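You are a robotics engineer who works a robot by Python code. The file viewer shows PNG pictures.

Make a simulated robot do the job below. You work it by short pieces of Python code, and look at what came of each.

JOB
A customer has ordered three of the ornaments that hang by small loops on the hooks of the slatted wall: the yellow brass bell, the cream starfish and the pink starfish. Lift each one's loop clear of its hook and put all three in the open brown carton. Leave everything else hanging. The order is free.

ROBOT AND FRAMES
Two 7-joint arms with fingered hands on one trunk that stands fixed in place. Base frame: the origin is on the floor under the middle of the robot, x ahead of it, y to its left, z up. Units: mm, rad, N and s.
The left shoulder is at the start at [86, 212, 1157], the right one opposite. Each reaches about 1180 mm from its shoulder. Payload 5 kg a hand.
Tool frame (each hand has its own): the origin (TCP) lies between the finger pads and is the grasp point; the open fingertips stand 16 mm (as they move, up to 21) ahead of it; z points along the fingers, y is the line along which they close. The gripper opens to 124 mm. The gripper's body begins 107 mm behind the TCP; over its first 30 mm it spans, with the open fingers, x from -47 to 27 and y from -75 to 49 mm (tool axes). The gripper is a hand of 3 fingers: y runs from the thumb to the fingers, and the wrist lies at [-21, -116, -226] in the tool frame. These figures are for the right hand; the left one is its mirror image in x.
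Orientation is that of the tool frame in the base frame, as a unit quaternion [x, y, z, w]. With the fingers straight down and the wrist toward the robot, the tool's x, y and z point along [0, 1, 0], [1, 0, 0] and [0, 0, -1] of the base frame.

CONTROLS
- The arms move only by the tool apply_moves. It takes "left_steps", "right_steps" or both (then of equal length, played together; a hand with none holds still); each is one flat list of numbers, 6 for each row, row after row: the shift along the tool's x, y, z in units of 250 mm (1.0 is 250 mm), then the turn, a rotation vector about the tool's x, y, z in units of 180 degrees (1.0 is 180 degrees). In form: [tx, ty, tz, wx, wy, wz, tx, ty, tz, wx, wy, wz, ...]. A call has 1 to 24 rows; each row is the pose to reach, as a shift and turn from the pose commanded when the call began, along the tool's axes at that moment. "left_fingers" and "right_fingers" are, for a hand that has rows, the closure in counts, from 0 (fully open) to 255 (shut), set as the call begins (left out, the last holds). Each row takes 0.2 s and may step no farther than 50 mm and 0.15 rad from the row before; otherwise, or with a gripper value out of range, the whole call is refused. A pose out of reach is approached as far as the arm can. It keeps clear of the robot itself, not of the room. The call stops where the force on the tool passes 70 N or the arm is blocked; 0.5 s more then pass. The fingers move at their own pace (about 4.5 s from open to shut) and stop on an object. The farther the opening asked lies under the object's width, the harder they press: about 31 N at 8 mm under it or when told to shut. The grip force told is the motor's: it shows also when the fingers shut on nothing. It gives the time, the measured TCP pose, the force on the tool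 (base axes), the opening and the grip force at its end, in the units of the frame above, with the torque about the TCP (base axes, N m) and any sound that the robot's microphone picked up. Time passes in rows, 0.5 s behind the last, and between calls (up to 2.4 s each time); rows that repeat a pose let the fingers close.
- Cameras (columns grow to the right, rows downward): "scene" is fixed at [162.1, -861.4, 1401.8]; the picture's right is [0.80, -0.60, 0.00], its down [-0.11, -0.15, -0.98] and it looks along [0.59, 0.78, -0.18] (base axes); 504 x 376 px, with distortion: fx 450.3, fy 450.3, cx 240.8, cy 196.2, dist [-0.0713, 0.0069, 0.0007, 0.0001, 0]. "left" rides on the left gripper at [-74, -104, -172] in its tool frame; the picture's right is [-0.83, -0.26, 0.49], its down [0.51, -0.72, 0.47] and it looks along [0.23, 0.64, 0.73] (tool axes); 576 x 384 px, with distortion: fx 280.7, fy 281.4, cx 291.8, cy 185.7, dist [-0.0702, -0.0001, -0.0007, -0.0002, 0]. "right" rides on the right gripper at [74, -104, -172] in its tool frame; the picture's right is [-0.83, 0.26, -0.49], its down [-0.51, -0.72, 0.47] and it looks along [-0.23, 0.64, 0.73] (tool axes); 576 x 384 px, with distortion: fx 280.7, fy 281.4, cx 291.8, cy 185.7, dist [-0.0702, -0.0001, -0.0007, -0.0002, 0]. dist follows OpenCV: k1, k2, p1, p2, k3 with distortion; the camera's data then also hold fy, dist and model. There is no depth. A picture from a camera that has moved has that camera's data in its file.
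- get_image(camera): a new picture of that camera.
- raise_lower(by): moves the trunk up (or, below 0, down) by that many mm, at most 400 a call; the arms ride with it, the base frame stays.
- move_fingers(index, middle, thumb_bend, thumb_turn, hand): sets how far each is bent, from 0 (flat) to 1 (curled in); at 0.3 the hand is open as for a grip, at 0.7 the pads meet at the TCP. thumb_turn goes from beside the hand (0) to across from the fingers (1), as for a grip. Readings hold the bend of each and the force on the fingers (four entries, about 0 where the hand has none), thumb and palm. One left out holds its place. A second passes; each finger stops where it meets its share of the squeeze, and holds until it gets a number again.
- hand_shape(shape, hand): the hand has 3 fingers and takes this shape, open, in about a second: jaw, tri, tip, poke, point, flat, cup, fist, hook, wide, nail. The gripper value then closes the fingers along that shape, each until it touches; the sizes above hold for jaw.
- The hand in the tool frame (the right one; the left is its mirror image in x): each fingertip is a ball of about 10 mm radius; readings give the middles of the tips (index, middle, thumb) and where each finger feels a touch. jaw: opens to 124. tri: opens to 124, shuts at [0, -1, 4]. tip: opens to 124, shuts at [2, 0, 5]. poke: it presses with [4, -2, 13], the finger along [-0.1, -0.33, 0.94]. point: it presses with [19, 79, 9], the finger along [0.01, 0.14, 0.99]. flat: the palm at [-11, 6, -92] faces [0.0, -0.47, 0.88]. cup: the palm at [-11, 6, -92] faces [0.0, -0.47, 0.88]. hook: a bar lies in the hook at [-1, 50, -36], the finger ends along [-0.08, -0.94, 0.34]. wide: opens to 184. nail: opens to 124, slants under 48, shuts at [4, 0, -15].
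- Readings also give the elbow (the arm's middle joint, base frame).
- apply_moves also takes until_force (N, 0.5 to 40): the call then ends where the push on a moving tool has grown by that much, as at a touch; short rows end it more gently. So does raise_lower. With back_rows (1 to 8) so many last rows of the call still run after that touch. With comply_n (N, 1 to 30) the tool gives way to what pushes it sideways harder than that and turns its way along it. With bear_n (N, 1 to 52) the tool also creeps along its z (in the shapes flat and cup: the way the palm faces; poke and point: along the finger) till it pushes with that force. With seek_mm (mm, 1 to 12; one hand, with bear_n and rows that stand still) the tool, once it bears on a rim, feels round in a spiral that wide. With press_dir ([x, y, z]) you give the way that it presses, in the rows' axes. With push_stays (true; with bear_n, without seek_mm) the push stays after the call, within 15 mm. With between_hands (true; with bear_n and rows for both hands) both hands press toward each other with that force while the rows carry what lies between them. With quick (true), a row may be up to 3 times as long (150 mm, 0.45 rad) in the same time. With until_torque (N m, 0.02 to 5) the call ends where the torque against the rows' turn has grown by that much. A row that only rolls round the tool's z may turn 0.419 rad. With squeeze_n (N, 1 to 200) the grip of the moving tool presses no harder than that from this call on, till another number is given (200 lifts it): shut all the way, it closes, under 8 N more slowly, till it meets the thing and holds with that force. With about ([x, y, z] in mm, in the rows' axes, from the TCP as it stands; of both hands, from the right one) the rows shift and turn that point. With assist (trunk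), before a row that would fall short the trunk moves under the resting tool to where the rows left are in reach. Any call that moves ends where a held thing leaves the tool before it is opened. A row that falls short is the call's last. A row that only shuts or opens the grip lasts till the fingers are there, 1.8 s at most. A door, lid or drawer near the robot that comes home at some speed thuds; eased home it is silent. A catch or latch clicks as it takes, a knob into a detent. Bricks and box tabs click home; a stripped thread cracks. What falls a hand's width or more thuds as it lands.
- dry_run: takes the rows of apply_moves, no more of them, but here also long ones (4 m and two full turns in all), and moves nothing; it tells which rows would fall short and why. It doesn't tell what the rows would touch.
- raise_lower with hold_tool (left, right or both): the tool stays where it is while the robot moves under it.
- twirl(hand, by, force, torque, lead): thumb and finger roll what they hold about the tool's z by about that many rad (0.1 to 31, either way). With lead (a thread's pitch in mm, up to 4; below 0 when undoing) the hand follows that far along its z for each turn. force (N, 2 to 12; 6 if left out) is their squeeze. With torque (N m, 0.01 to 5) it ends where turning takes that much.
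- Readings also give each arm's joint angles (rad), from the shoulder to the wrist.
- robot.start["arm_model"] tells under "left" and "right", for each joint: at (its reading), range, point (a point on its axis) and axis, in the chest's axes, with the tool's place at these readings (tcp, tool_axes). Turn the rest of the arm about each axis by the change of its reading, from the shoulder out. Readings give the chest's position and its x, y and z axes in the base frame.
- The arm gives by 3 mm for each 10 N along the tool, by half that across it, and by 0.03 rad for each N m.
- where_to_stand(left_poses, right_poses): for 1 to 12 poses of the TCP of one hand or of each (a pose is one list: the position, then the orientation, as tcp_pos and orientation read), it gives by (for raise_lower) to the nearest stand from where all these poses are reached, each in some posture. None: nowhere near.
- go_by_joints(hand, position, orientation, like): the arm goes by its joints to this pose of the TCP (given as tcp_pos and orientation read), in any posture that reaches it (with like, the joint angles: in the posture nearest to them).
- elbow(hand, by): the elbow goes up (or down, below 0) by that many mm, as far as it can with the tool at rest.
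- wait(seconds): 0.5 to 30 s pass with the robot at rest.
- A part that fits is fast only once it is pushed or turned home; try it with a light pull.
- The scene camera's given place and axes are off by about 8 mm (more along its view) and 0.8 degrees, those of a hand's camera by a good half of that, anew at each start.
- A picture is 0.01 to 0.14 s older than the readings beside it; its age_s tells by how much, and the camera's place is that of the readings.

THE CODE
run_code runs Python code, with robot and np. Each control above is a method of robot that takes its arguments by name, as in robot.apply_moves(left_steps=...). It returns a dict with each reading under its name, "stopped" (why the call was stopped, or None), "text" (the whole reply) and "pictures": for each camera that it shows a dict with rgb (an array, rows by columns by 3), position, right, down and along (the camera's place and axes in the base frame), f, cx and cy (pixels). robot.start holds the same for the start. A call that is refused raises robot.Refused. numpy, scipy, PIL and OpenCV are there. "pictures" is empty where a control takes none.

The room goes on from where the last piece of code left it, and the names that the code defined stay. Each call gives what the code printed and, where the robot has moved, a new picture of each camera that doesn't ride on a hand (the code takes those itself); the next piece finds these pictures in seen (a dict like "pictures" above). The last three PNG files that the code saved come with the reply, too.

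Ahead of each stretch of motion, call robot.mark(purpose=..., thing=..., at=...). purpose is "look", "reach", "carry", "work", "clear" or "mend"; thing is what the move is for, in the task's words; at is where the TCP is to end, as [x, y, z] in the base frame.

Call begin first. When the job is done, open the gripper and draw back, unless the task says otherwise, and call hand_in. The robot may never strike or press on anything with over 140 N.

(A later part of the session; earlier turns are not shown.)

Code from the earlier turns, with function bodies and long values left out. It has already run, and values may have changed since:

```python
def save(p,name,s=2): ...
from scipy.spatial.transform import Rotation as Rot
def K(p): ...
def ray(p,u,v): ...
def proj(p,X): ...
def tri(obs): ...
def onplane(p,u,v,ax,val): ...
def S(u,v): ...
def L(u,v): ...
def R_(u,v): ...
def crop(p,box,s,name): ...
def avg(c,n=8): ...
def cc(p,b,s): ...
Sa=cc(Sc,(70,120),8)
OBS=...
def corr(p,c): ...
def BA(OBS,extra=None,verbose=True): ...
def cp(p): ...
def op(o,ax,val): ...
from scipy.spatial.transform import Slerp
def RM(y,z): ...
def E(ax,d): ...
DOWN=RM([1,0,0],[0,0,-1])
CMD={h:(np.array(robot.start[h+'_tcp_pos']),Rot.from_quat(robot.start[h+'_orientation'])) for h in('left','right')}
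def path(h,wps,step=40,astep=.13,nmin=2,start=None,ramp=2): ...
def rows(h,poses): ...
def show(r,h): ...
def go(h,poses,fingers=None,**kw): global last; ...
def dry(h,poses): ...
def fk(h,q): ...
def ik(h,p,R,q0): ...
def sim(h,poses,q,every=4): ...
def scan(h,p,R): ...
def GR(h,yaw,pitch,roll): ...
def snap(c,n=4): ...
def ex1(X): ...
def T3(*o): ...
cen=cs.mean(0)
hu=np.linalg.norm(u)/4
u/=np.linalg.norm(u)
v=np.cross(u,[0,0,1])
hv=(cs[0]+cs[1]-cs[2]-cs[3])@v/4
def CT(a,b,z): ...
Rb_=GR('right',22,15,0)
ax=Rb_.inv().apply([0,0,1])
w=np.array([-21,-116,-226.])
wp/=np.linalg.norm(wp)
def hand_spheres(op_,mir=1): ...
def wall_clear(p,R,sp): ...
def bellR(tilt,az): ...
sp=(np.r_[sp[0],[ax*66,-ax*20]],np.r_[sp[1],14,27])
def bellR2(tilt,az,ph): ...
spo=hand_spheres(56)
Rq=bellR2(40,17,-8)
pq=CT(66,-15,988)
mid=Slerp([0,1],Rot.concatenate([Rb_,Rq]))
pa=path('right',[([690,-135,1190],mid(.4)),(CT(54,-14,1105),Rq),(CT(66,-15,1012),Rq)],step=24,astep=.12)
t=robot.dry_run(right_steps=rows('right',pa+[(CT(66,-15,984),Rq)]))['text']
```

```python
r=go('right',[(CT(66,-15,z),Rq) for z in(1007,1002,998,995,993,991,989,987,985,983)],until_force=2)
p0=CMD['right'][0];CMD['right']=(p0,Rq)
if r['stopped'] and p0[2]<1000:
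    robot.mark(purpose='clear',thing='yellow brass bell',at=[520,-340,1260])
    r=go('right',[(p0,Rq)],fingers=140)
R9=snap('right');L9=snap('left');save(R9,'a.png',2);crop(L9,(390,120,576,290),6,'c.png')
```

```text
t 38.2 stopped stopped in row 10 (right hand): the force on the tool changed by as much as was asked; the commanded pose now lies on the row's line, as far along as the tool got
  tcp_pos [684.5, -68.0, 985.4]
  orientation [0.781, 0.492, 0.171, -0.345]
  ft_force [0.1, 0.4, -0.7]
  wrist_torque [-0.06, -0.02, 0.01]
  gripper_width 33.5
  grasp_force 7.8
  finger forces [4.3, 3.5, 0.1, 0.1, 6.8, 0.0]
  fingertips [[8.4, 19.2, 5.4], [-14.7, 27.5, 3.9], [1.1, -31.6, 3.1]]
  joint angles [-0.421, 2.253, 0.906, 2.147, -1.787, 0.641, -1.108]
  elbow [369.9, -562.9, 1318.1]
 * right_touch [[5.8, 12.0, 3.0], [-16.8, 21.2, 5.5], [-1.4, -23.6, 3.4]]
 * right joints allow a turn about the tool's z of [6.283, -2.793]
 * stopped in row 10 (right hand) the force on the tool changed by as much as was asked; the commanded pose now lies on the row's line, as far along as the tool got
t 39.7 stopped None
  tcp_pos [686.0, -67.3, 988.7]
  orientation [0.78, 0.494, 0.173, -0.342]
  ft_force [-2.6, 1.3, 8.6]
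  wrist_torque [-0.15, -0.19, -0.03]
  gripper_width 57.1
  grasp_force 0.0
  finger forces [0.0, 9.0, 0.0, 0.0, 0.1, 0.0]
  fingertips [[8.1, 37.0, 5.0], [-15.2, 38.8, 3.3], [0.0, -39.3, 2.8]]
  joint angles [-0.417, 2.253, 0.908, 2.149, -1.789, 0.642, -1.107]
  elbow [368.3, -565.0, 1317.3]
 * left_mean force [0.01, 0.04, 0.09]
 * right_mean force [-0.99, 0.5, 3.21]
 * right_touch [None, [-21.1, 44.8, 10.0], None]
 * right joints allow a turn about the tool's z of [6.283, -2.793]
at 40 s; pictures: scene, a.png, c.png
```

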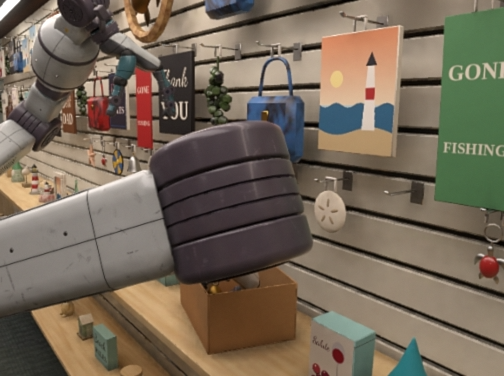

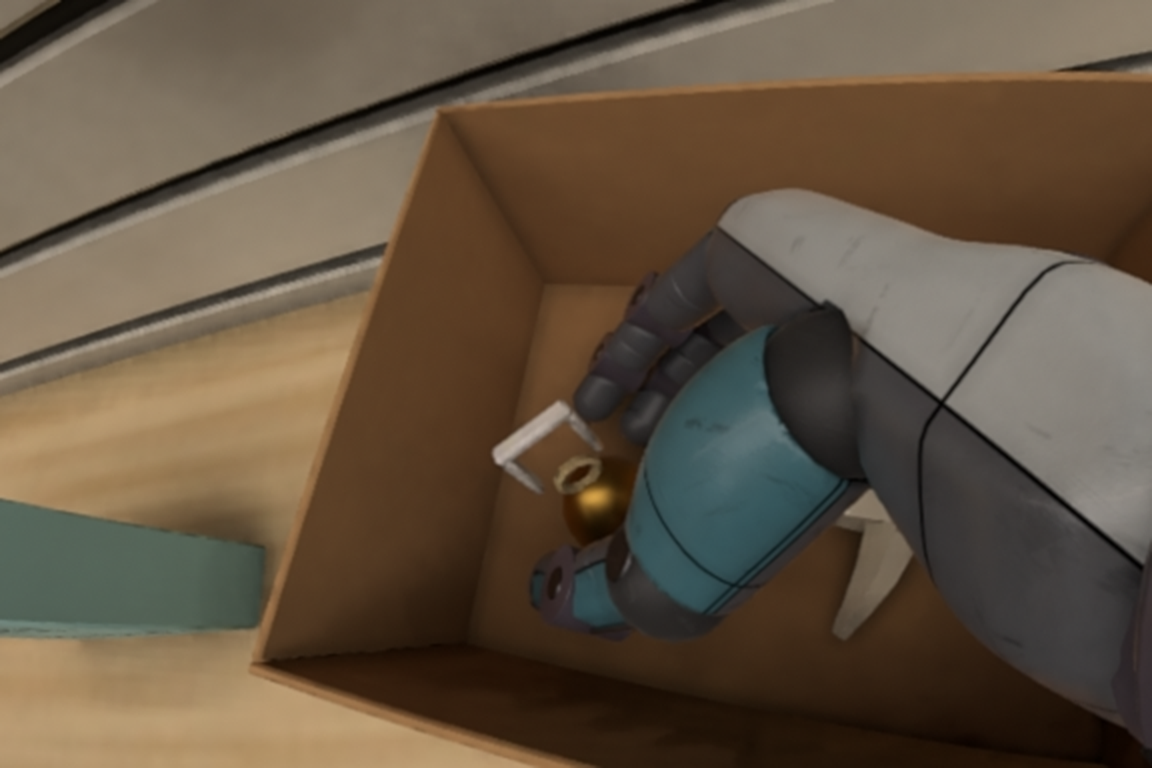

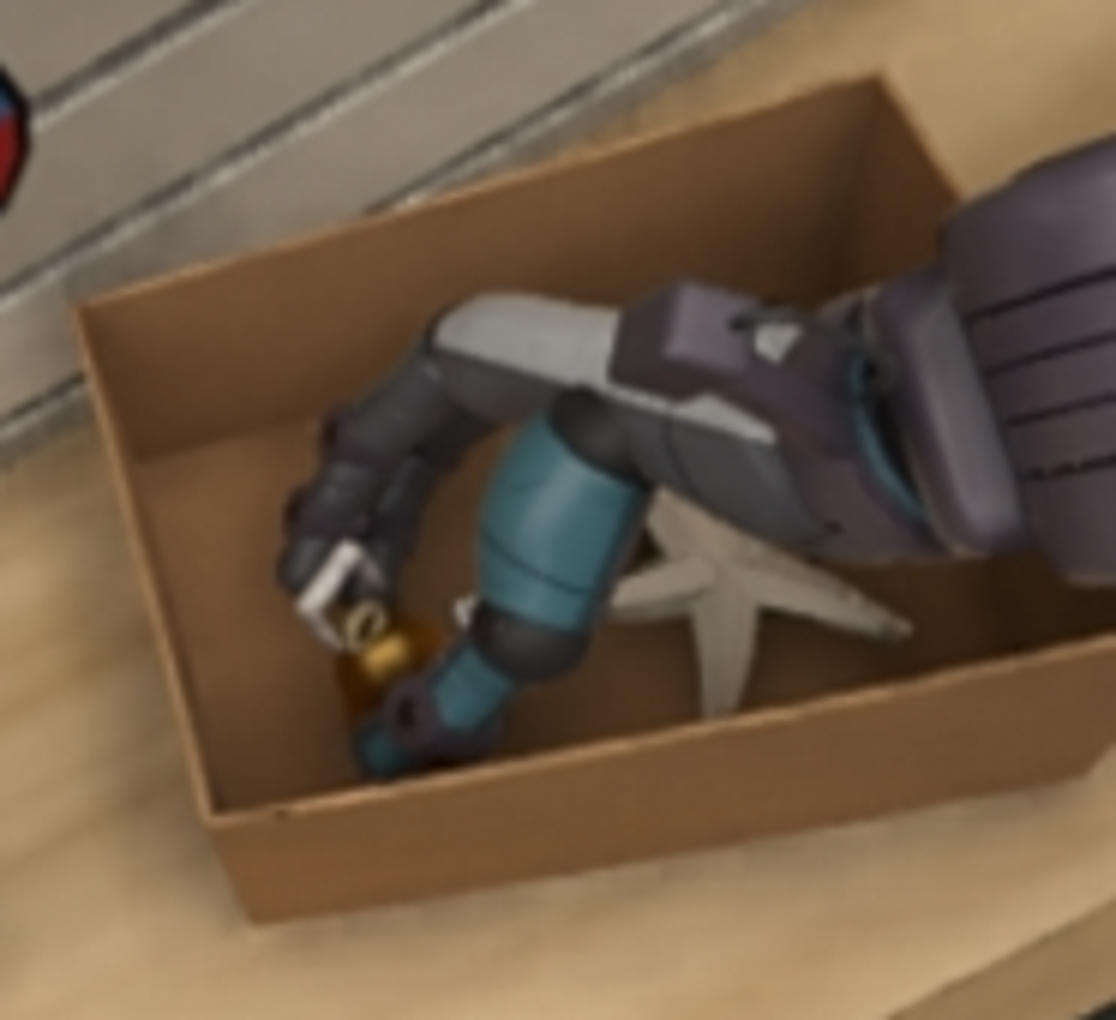

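```python
p0=CMD['right'][0]
Rpark=E('z',10)*DOWN;mid=Slerp([0,1],Rot.concatenate([Rq,Rpark]))
pa=path('right',[(CT(52,-15,1030),Rq),(CT(20,-15,1115),mid(.1)),([540,-330,1310],Rpark)],step=36,astep=.12,ramp=3)
t=robot.dry_run(right_steps=rows('right',pa))['text'];print(len(pa),t,[wall_clear(p,R,hand_spheres(70)).min().round() for p,R in pa])
if t.startswith('every'):
    robot.mark(purpose='clear',thing='yellow brass bell',at=[540,-330,1310])
    r=go('right',pa,fingers=115)
    R9=snap('right');L9=snap('left');save(R9,'a.png',2);crop(L9,(390,120,576,290),6,'c.png')
print(np.array(last['left_tcp_pos']),last['left_orientation'],CMD['left'][0],last['chest position'])
for n,o in dict(pTL=Sa(822,255),pTR=Sa(860,260),ptop=Sa(845,325),pl=Sa(782,393),pr=Sa(912,443),pbl=Sa(808,550),pbr=Sa(882,595)).items(): print(n,op(o,0,783.5))
```

```text
16 every row is in reach
right fingertips at the last pose, as now bent (base frame): [[576.0, -315.0, 1305.0], [581.0, -337.0, 1307.0], [502.0, -336.0, 1307.0]] [np.float64(11.0), np.float64(10.0), np.float64(10.0), np.float64(15.0), np.float64(29.0), np.float64(50.0), np.float64(75.0), np.float64(102.0), np.float64(122.0), np.float64(138.0), np.float64(158.0), np.float64(181.0), np.float64(204.0), np.float64(221.0), np.float64(232.0), np.float64(238.0)]
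t 43.4 stopped None
  tcp_pos [542.1, -328.3, 1310.5]
  orientation [0.643, 0.766, 0.003, 0.0]
  ft_force [0.6, -0.2, 0.3]
  wrist_torque [0.0, 0.04, 0.0]
  gripper_width 67.9
  grasp_force 0.1
  finger forces [0.0, 0.1, 0.1, 0.0, 0.0, 0.0]
  fingertips [[8.5, 43.0, 4.8], [-15.5, 43.4, 4.8], [-0.6, -45.4, 3.3]]
  joint angles [0.211, 1.897, 1.126, 2.061, -1.293, 1.503, -2.505]
  elbow [165.7, -654.7, 1325.0]
 * right joints allow a turn about the tool's z of [2.094, -0.349]
[ 592.7  100.4 1391.4] [0.707, 0.707, 0.0, 0.0] [ 592.6  101.  1390.6] [69.1, -0.7, 1168.2]
pTL [ 783.5  317.3 1268.3]
pTR [ 783.5  288.1 1268.9]
ptop [ 783.5  300.7 1244.1]
pl [ 783.5  352.2 1213.4]
pr [ 783.5  252.4 1206.7]
pbl [ 783.5  334.3 1155.9]
pbr [ 783.5  277.1 1147.7]
at 43 s; pictures: scene, a.png, c.png
```

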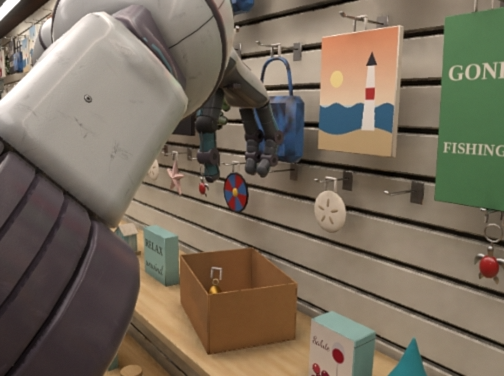

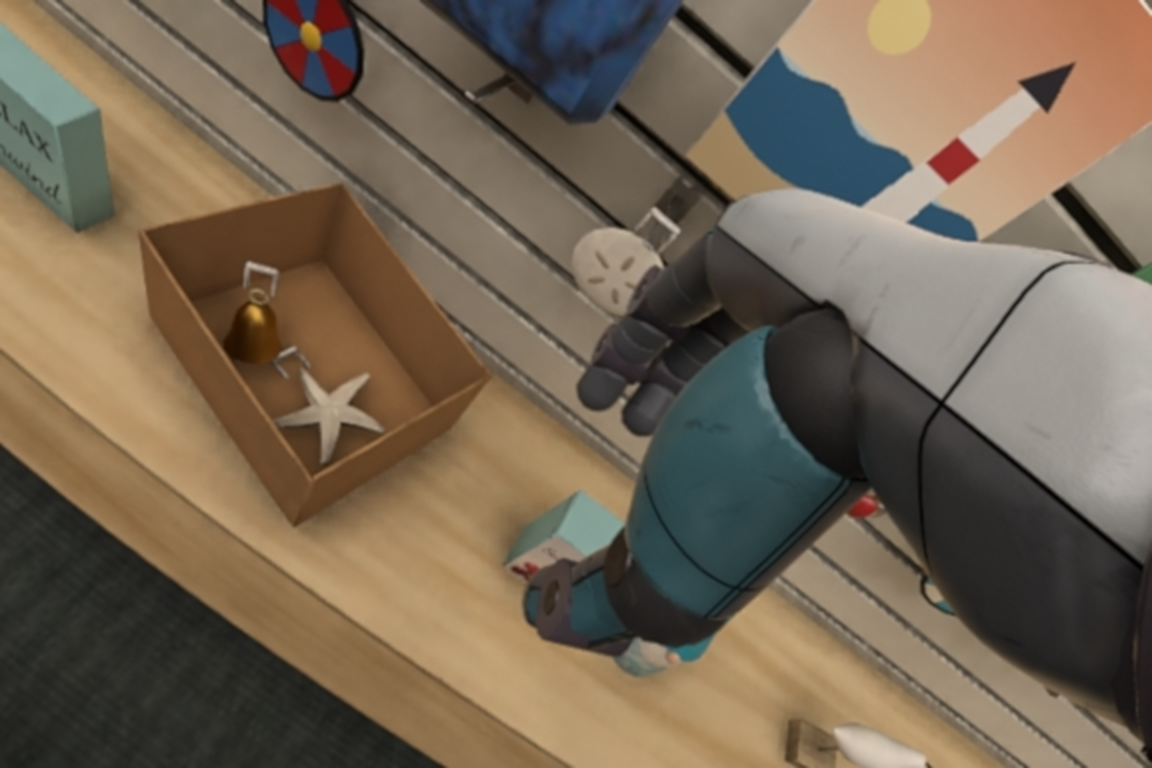

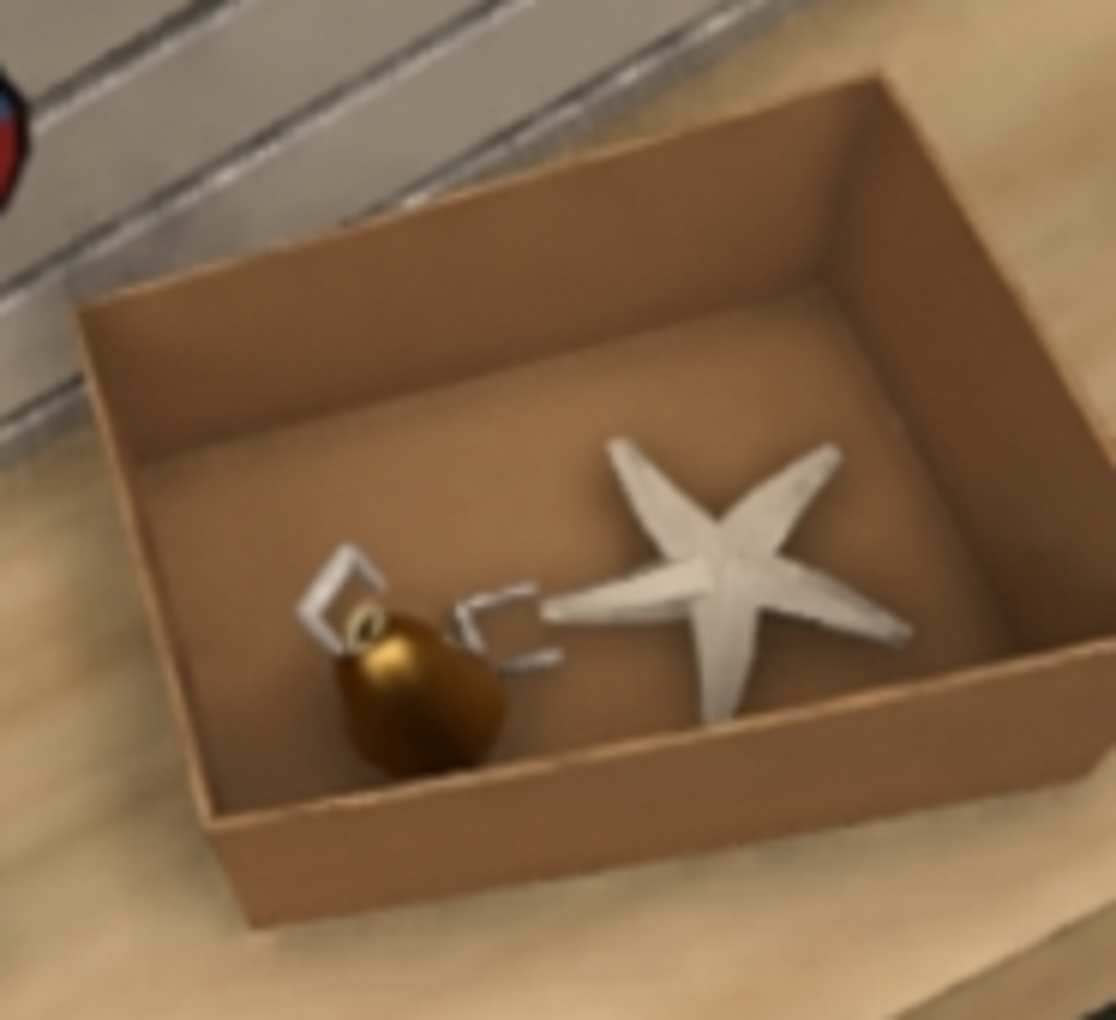

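```python
Lg=GR('left',0,11,4);gp=np.array([784,302,1185.]);pre=gp-Lg.apply([0,0,68])
pa=path('left',[(pre,Lg)])
t=robot.dry_run(left_steps=rows('left',pa+[(gp,Lg),(gp+[0,0,12],Lg),(gp+[-65,0,12],Lg)]))['text'];print(len(pa),t)
spl=hand_spheres(110,-1)
for p,R in pa[::2]:
    W=p+R.apply(spl[0]);i=(W[:,0]+spl[1]).argmax();print(p,W[i]+[spl[1][i],0,0])
if t.startswith('every'):
    robot.mark(purpose='reach',thing='pink starfish',at=gp.tolist())
    r=go('left',pa,fingers=52)
    L1=snap('left');S1=snap('scene');save(L1,'a.png',2);crop(L1,(246,170,446,330),7,'b.png');crop(S1,(130,120,230,220),10,'c.png')
```

```text
17 every row is in reach
left fingertips at the last pose, as now bent (base frame): [[726.0, 372.0, 1210.0], [722.0, 374.0, 1185.0], [720.0, 230.0, 1192.0]]
[ 595.4  105.5 1386.3] [ 686.    94.5 1429.5]
[ 609.2  127.8 1364.9] [ 697.   131.1 1390.6]
[ 625.8  154.6 1339.2] [ 707.3  173.9 1373.9]
[ 642.5  181.4 1313.6] [ 713.9  216.4 1353.8]
[ 659.1  208.2 1287.9] [ 717.5  257.5 1330. ]
[ 675.7  235.  1262.2] [ 723.6  283.6 1284.9]
[ 692.3  261.8 1236.5] [ 728.3  318.7 1256.7]
[ 708.9  288.6 1210.8] [ 732.4  351.1 1225.7]
[ 717.2  302.  1198. ] [ 734.5  366.3 1209.3]
t 47.3 stopped None
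  tcp_pos [716.9, 301.7, 1196.1]
  orientation [0.026, 0.771, 0.022, 0.636]
  ft_force [-0.1, 0.6, -0.1]
  wrist_torque [0.03, -0.05, 0.0]
  gripper_width 99.1
  grasp_force 0.1
  finger forces [0.0, 0.0, 0.0, 0.0, 0.0, 0.1]
  fingertips [[-7.7, 58.6, 4.7], [14.9, 59.0, 5.0], [-0.1, -59.1, 4.6]]
  joint angles [2.391, 1.044, -1.707, 2.384, -2.857, 1.972, -0.084]
  elbow [348.8, 604.7, 1221.3]
 * left joints allow a turn about the tool's z of [0.0, -3.316]
at 47 s; pictures: scene, a.png, b.png, c.png
```

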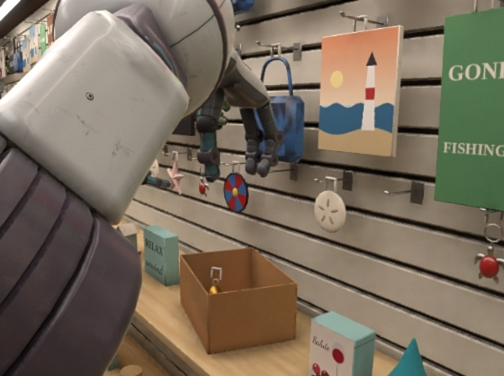

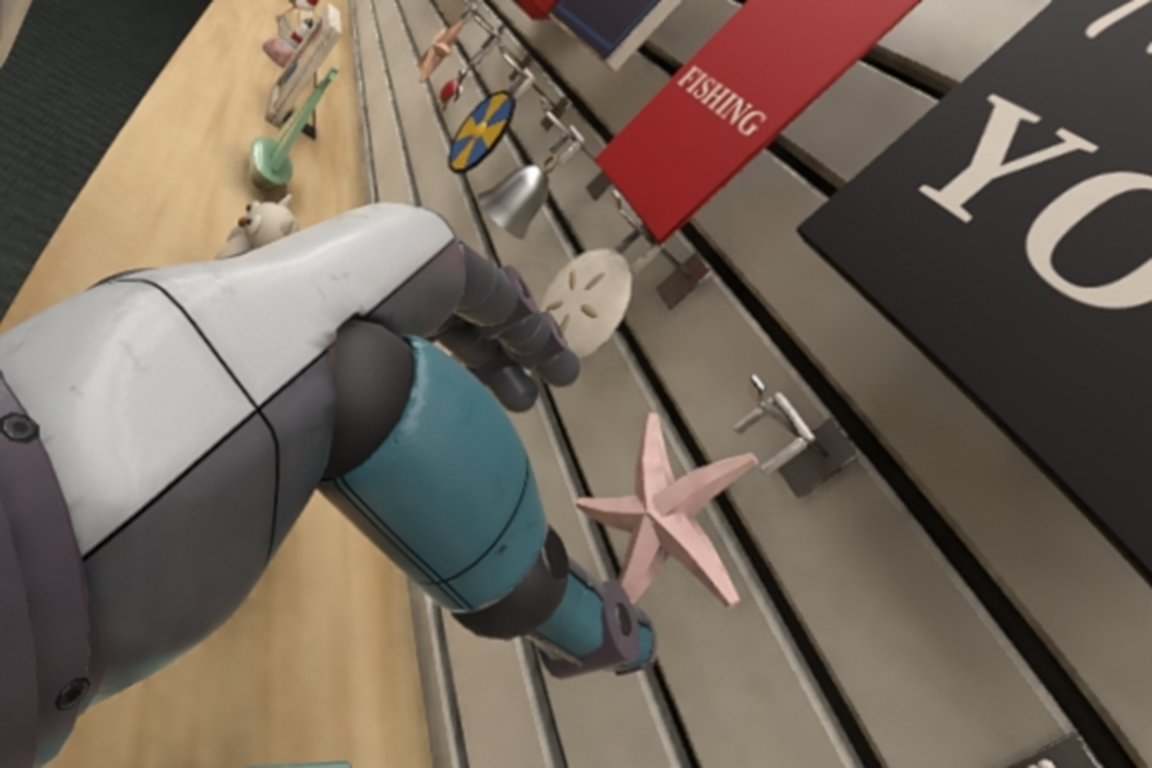

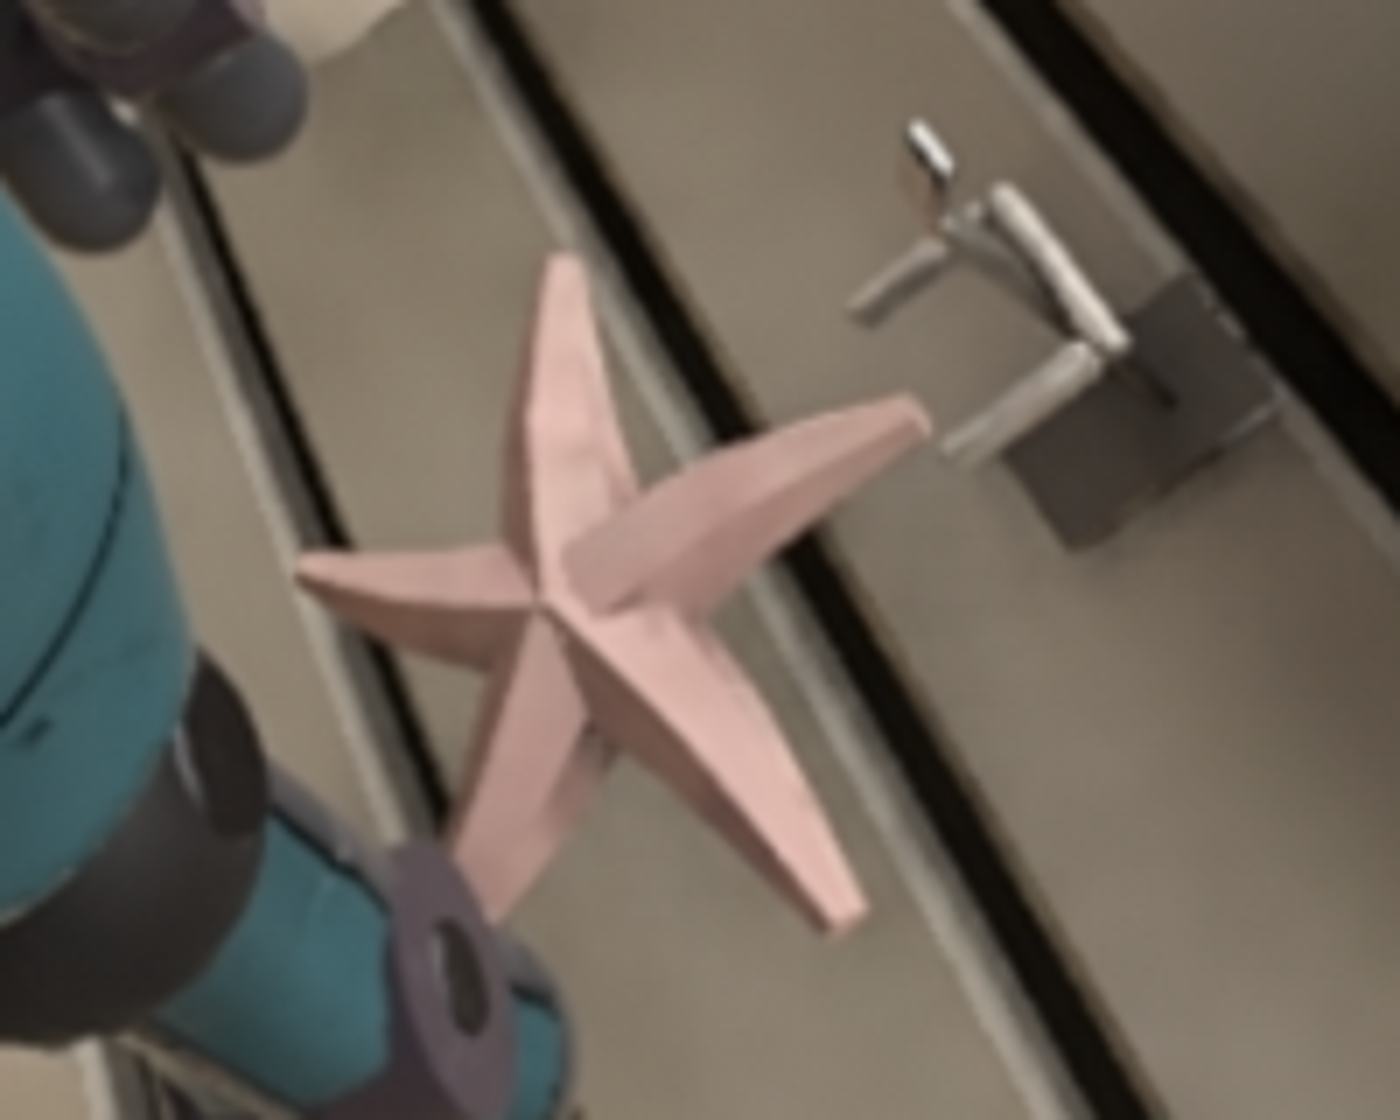

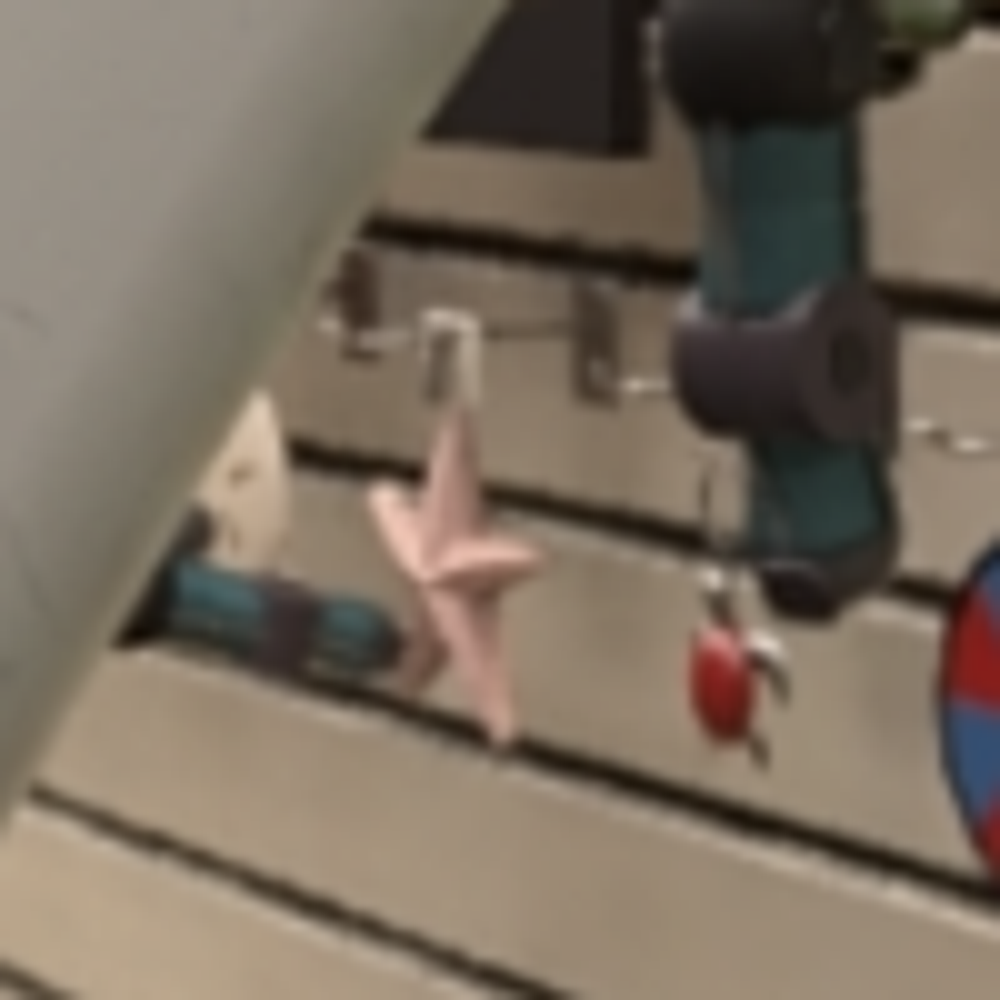

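```python
Lb=cc(L1,(246,170),7);L1f=cc(L1,(0,0),2)
OBS.update({'pTL':[Sa(825,256),Lb(1002,193)],'pTR':[Sa(857,260),Lb(1118,345)],'ptop':[Sa(846,325),Lb(917,410)],'pl':[Sa(783,393),Lb(563,258)],'pr':[Sa(912,443),Lb(848,920)],'pbl':[Sa(808,550),Lb(302,570)],'pc':[Sa(822,465),Lb(542,603)],'ptip':[Sa(740,261),Lb(910,130)],
'redBR':[Sa(662,228),L1f(659,243)],'redBL':[Sa(538,216),L1f(596,160)],'blackBL':[S(476,397),L1f(799,230)]})
def ex2(X):
    a=(X['wTL']+X['wTR'])/2;c=(X['dTL']+X['dTR'])/2;d=(X['pTL']+X['pTR'])/2
    return ex1(X)+[(c-2*a+d)/[3,4,1.5]]
C,X=BA(OBS,ex2,False)
print(C['left'])
for k in('pTL','pTR','ptop','pl','pr','pbl','pc','ptip','wTL','dTL'):print(k,X[k],[float(np.linalg.norm(proj(cp(p),X[k])[0]-[a,b]).round(1)) for p,a,b in OBS[k]])
tp=np.array(last['left_tcp_pos']);Rm=Rot.from_quat(last['left_orientation'])
print((proj(cp(L1),tp+Rm.apply(last['left_fingertips']))-[246,170]+.5)*7,(proj(cp(S1),tp+Rm.apply(last['left_fingertips']))-[130,120]+.5)*10)
dry('left',path('left',[(gp,Lg)],step=20)+[(gp+[0,0,12],Lg)]+[(gp+[-x,0,12],Lg) for x in(20,40,65)])
```

```text
[-0.1  2.4 -5.1  0.   0.  -0. ]
pTL [ 780.8  313.5 1269.7] [0.4, 0.1]
pTR [ 780.4  288.2 1270. ] [0.2, 0.1]
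ptop [ 780.   296.6 1245.9] [0.3, 0.1]
pl [ 780.1  348.2 1214.7] [0.2, 0.0]
pr [ 780.8  250.9 1207.1] [0.1, 0.0]
pbl [ 780.8  334.7 1154.7] [0.6, 0.2]
pc [ 770.9  301.4 1193.2] [0.2, 0.1]
ptip [ 742.1  304.6 1270.2] [0.2, 0.0]
wTL [ 782.    10.7 1269.8] [0.0, 0.1]
dTL [ 783.5 -289.  1270.2] [0.4, 0.3, 0.7, 0.7, 0.6]
[[ 241.4   96.6]
 [ 101.7  182.4]
 [ 470.1 1040.2]] [[191.8 528.2]
 [179.2 602.5]
 [364.5 634. ]]
every row is in reach
left fingertips at the last pose, as now bent (base frame): [[726.0, 360.0, 1208.0], [722.0, 362.0, 1185.0], [722.0, 242.0, 1192.0]]
at 47 s; pictures: scene
```

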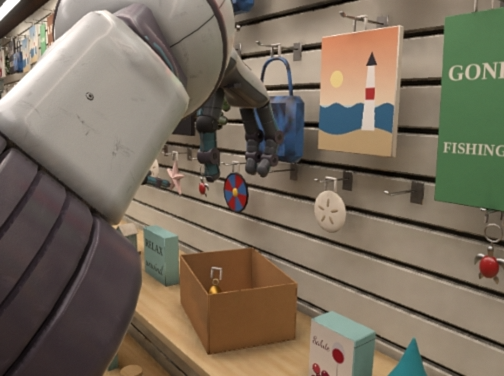

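```python
gp=np.array([782,300.5,1186.5])
robot.mark(purpose='reach',thing='pink starfish',at=gp.tolist())
r=go('left',path('left',[(gp,Lg)],step=20))
if not r['stopped'] and np.linalg.norm(r['left_tcp_pos']-gp)<3.5:
    r=go('left',[(gp,Lg)],fingers=255,squeeze_n=8)
L2=snap('left');S2=snap('scene');crop(L2,(206,110,446,330),5,'a.png');crop(S2,(130,120,230,220),10,'b.png')
```

```text
t 48.8 stopped None
  tcp_pos [782.0, 300.9, 1188.4]
  orientation [0.025, 0.772, 0.022, 0.635]
  ft_force [0.1, 0.2, -0.4]
  wrist_torque [0.02, 0.01, -0.03]
  gripper_width 99.1
  grasp_force 0.0
  finger forces [0.1, 0.0, 0.1, 0.0, 0.0, 0.0]
  fingertips [[-7.7, 58.6, 4.7], [14.9, 59.0, 5.0], [-0.1, -59.1, 4.6]]
  joint angles [2.426, 0.974, -1.796, 2.224, -2.857, 1.864, -0.049]
  elbow [373.9, 589.5, 1234.9]
 * left joints allow a turn about the tool's z of [0.349, -3.491]
t 50.7 stopped None
  tcp_pos [782.8, 300.0, 1186.2]
  orientation [0.025, 0.772, 0.021, 0.635]
  ft_force [-0.4, -0.2, -1.0]
  wrist_torque [0.01, 0.02, -0.02]
  gripper_width 75.7
  grasp_force 7.6
  finger forces [4.3, 3.2, 0.0, 0.0, 7.7, 0.0]
  fingertips [[-7.9, 49.1, 4.9], [15.7, 42.7, 4.7], [-0.3, -52.4, 4.4]]
  joint angles [2.424, 0.976, -1.796, 2.225, -2.859, 1.864, -0.047]
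  elbow [373.9, 589.5, 1234.9]
 * left_mean force [0.01, 0.0, -0.09]
 * left_touch [[-11.3, 43.7, -2.2], [13.0, 34.9, 3.3], [-1.5, -43.6, 0.2]]
 * right_mean force [-0.12, 0.08, -0.24]
 * left joints allow a turn about the tool's z of [0.349, -3.491]
at 51 s; pictures: scene, a.png, b.png
```

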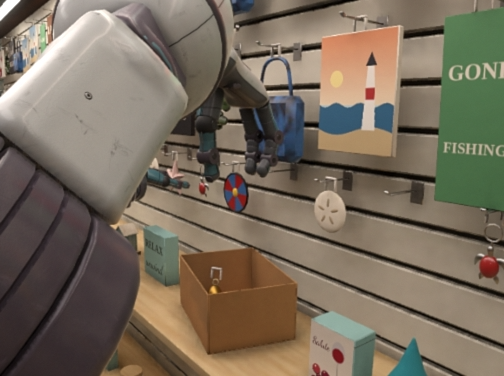

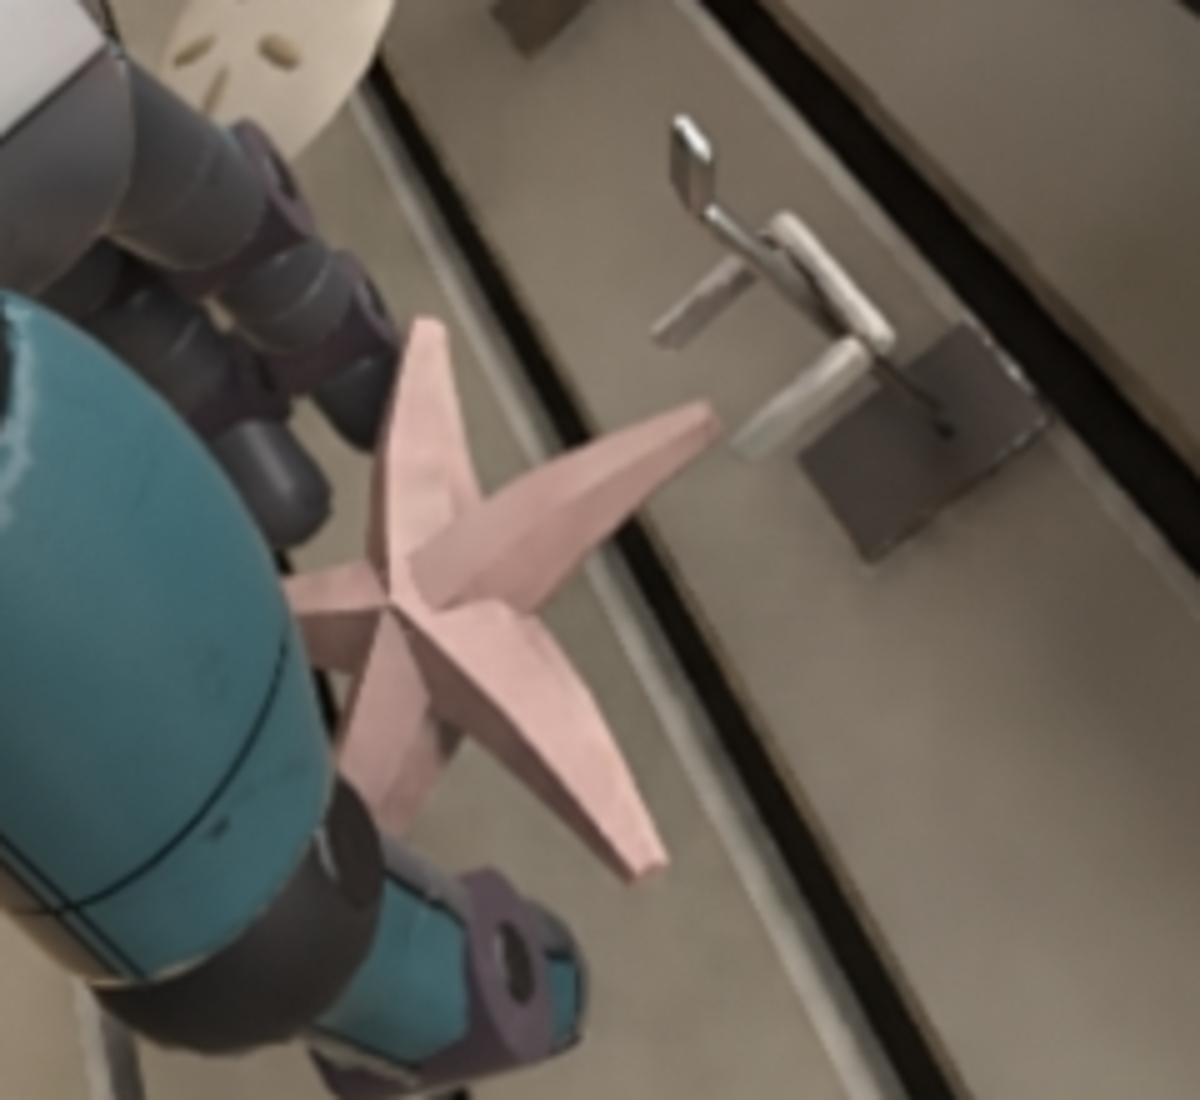

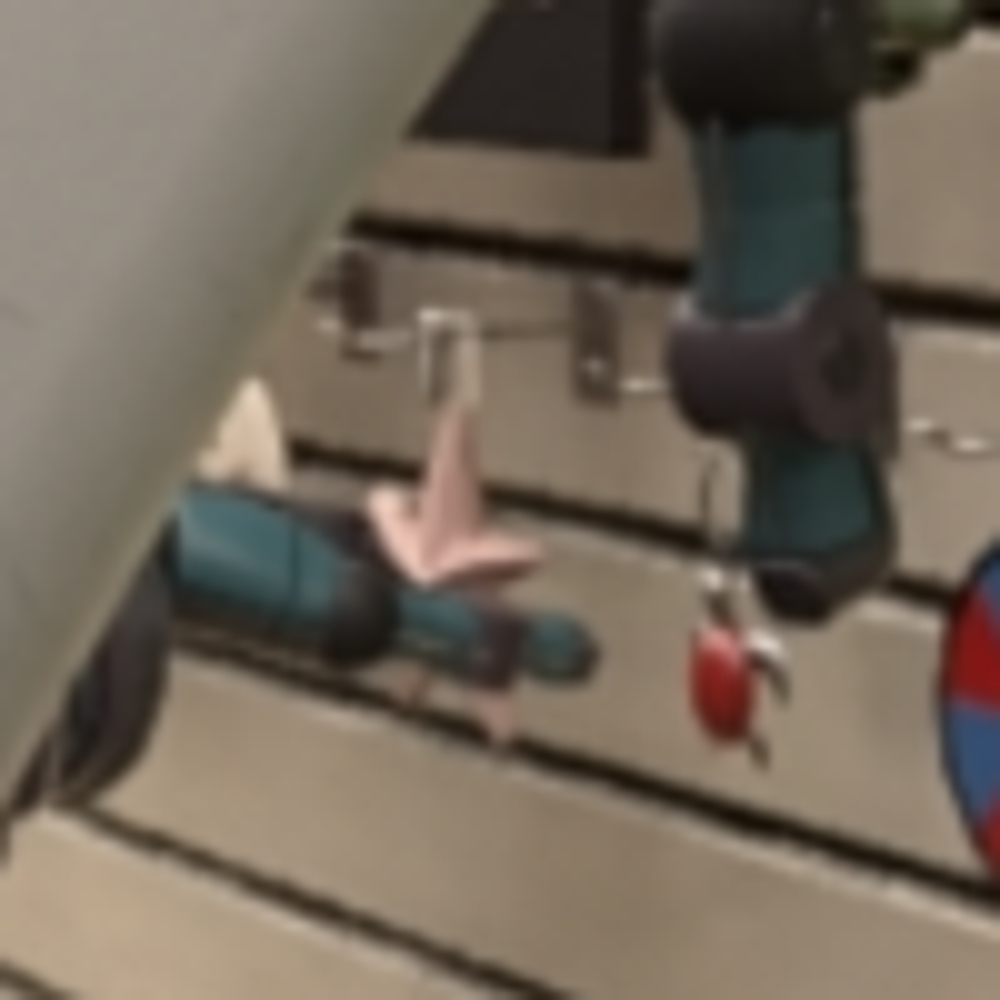

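```python
Ld=cc(L2,(206,110),5)
print([op(o,0,780.5) for o in(Ld(780,222),Ld(882,340))],T3(Lb(910,130),Ld(678,122)),op(Ld(945,428),0,830),op(Lb(1168,402),0,830))
robot.mark(purpose='work',thing='pink starfish: lift its loop clear of the hook',at=(gp+[-63,0,12]).tolist())
r=go('left',[(gp+[0,0,3],Lg),(gp+[-2,0,9],Lg),(gp+[-8,0,12],Lg)])
L3=snap('left');S3=snap('scene');crop(L3,(206,110,446,330),5,'a.png');crop(S3,(130,120,230,220),10,'b.png')
dry('left',path('left',[(gp+[-63,0,12],Lg)],step=12,ramp=1))
```

```text
[array([ 780.5,  312.4, 1271.5]), array([ 780.5,  286.7, 1272.5])] (array([ 747. ,  307.4, 1271.1]), array([1.5, 1.5])) [ 830.   298.8 1267.4] [ 830.   299.5 1265.4]
t 51.7 stopped None
  tcp_pos [775.3, 300.2, 1197.7]
  orientation [0.025, 0.772, 0.022, 0.635]
  ft_force [-0.2, 0.6, 0.4]
  wrist_torque [-0.01, 0.02, -0.01]
  gripper_width 75.3
  grasp_force 8.1
  finger forces [4.3, 3.5, 0.0, 0.0, 7.9, 0.1]
  fingertips [[-7.9, 49.1, 4.9], [15.7, 42.7, 4.7], [-0.3, -52.4, 4.4]]
  joint angles [2.508, 0.977, -1.857, 2.241, -2.813, 1.861, -0.024]
  elbow [364.9, 588.3, 1255.1]
 * left_touch [[-11.1, 43.8, -3.3], [15.2, 35.4, 3.1], [-2.6, -44.4, 0.6]]
 * left joints allow a turn about the tool's z of [0.349, -3.491]
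every row is in reach
left fingertips at the last pose, as now bent (base frame): [[726.0, 349.0, 1209.0], [721.0, 343.0, 1185.0], [722.0, 248.0, 1194.0]]
at 52 s; pictures: scene, a.png, b.png
```

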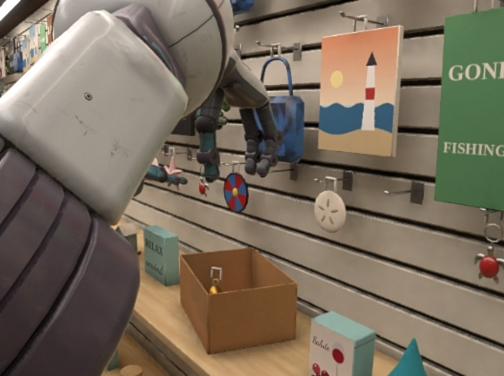

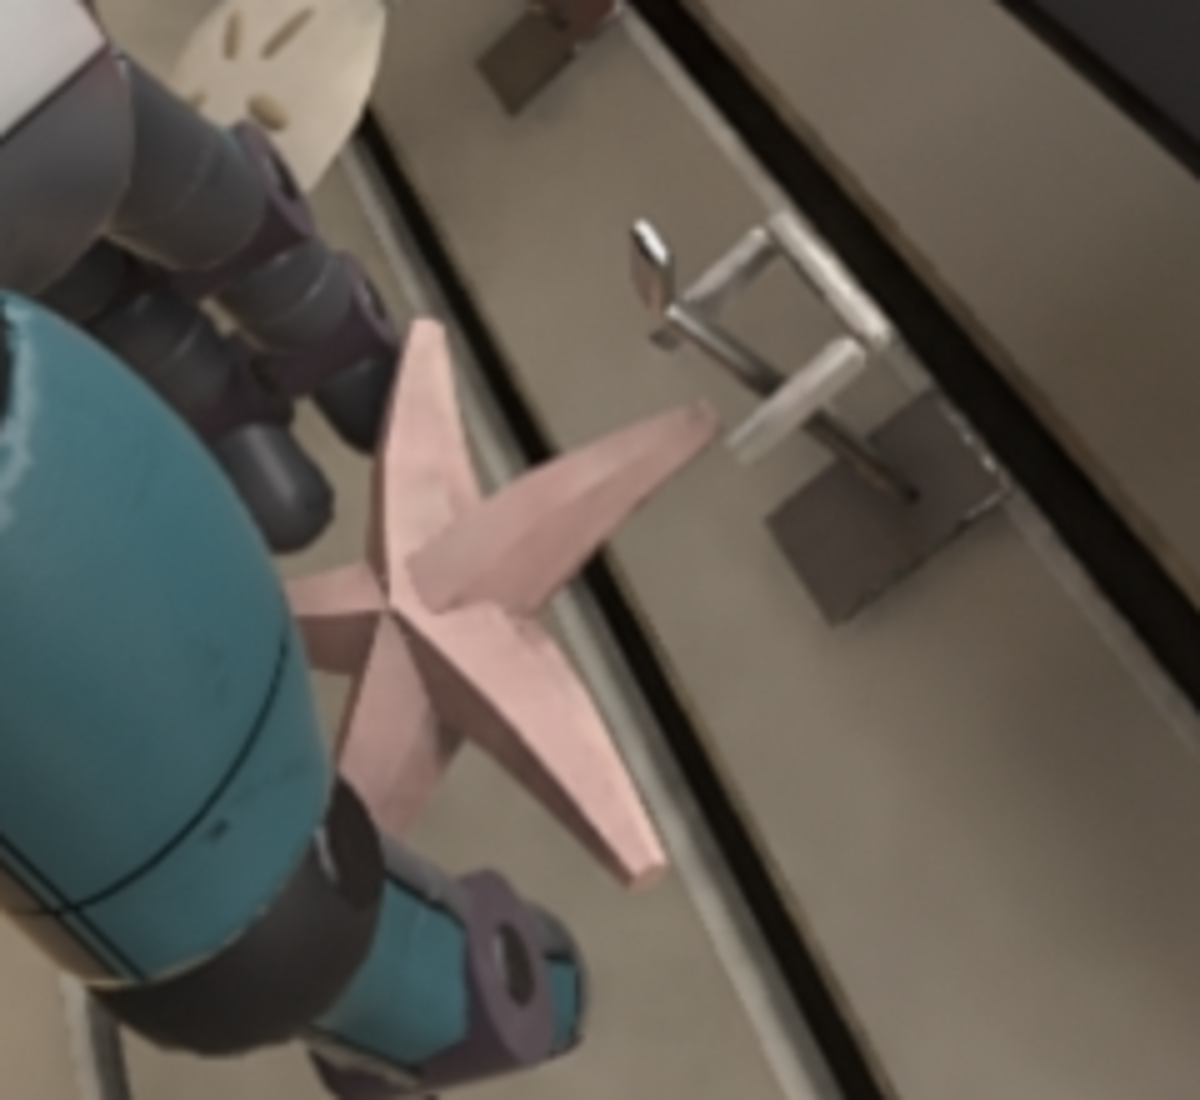

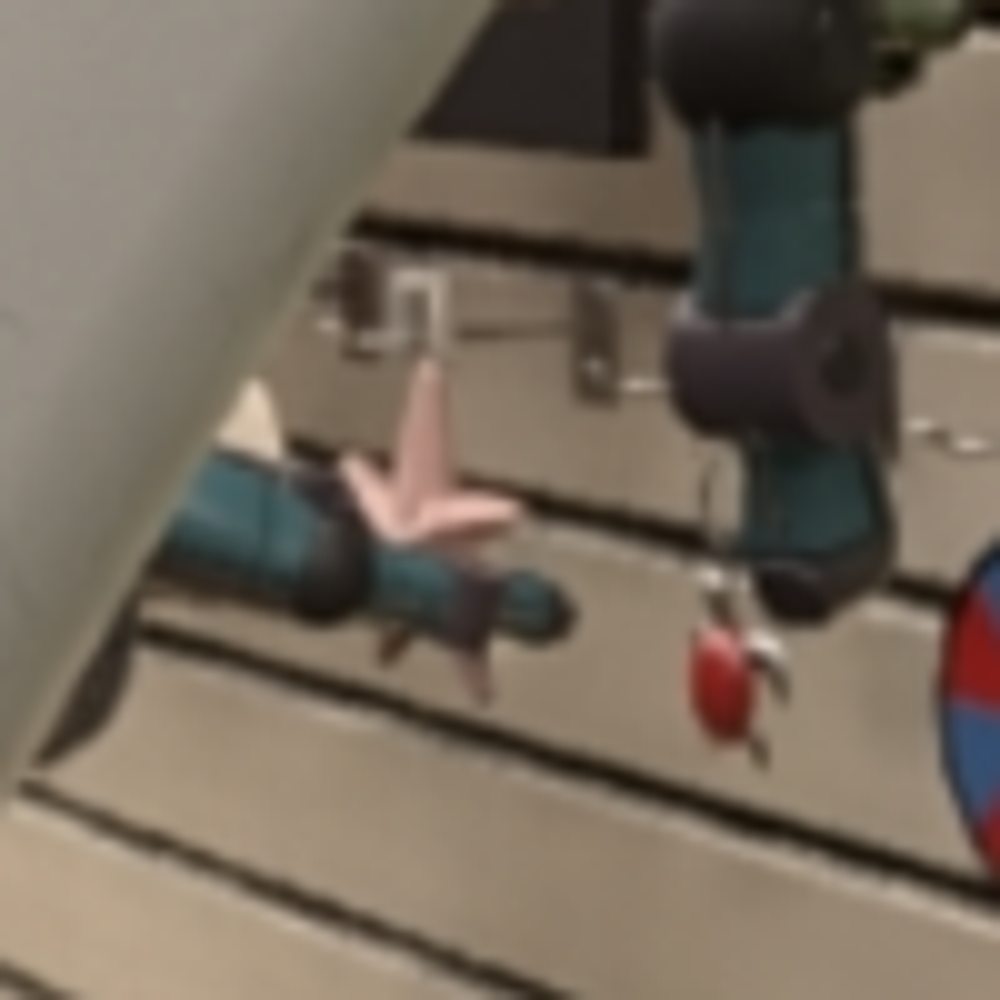

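```python
r=go('left',path('left',[(gp+[-63,0.5,12],Lg)],step=12,ramp=1),until_force=3)
L3=snap('left');S3=snap('scene');crop(L3,(206,110,446,330),4,'a.png')
L9c=cc(L9,(390,120),6)
def uv(p): return np.array([(p-cen)@u,(p-cen)@v,p[2]])
for n,o in dict(top=L9c(545,610),a=L9c(617,442),b=L9c(835,450),c=L9c(908,633),centre=L9c(725,575),loop=L9c(460,605)).items():print(n,uv(op(o,2,962)))
R9f=cc(R9,(0,0),2)
print('bell loop',uv(T3(L9c(325,578),R9f(261,268))[0]),'ring',uv(T3(L9c(366,625),R9f(259,296))[0]))
```

```text
t 54.3 stopped None
  tcp_pos [720.1, 301.0, 1199.6]
  orientation [0.027, 0.772, 0.021, 0.635]
  ft_force [-0.5, 0.1, -0.8]
  wrist_torque [0.0, 0.02, -0.03]
  gripper_width 75.3
  grasp_force 7.5
  finger forces [4.3, 3.5, 0.0, 0.0, 7.8, 0.1]
  fingertips [[-7.9, 49.1, 4.9], [15.7, 42.7, 4.7], [-0.3, -52.4, 4.4]]
  joint angles [2.513, 1.03, -1.834, 2.377, -2.803, 1.95, -0.023]
  elbow [345.3, 607.0, 1249.5]
 * left_touch [[-10.8, 43.4, -2.9], [13.9, 35.3, 3.0], [-1.4, -44.3, 0.4]]
 * left joints allow a turn about the tool's z of [0.175, -3.316]
top [  6.3  -5.9 962. ]
a [-33.4  46.5 962. ]
b [-91.6  25.4 962. ]
c [-87.3 -38.2 962. ]
centre [-46.9  -7.4 962. ]
loop [ 30.1   2.1 962. ]
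bell loop [  71.6  -15.2 1043.7] ring [  63.1  -20.4 1015.4]
at 54 s; pictures: scene, a.png
```

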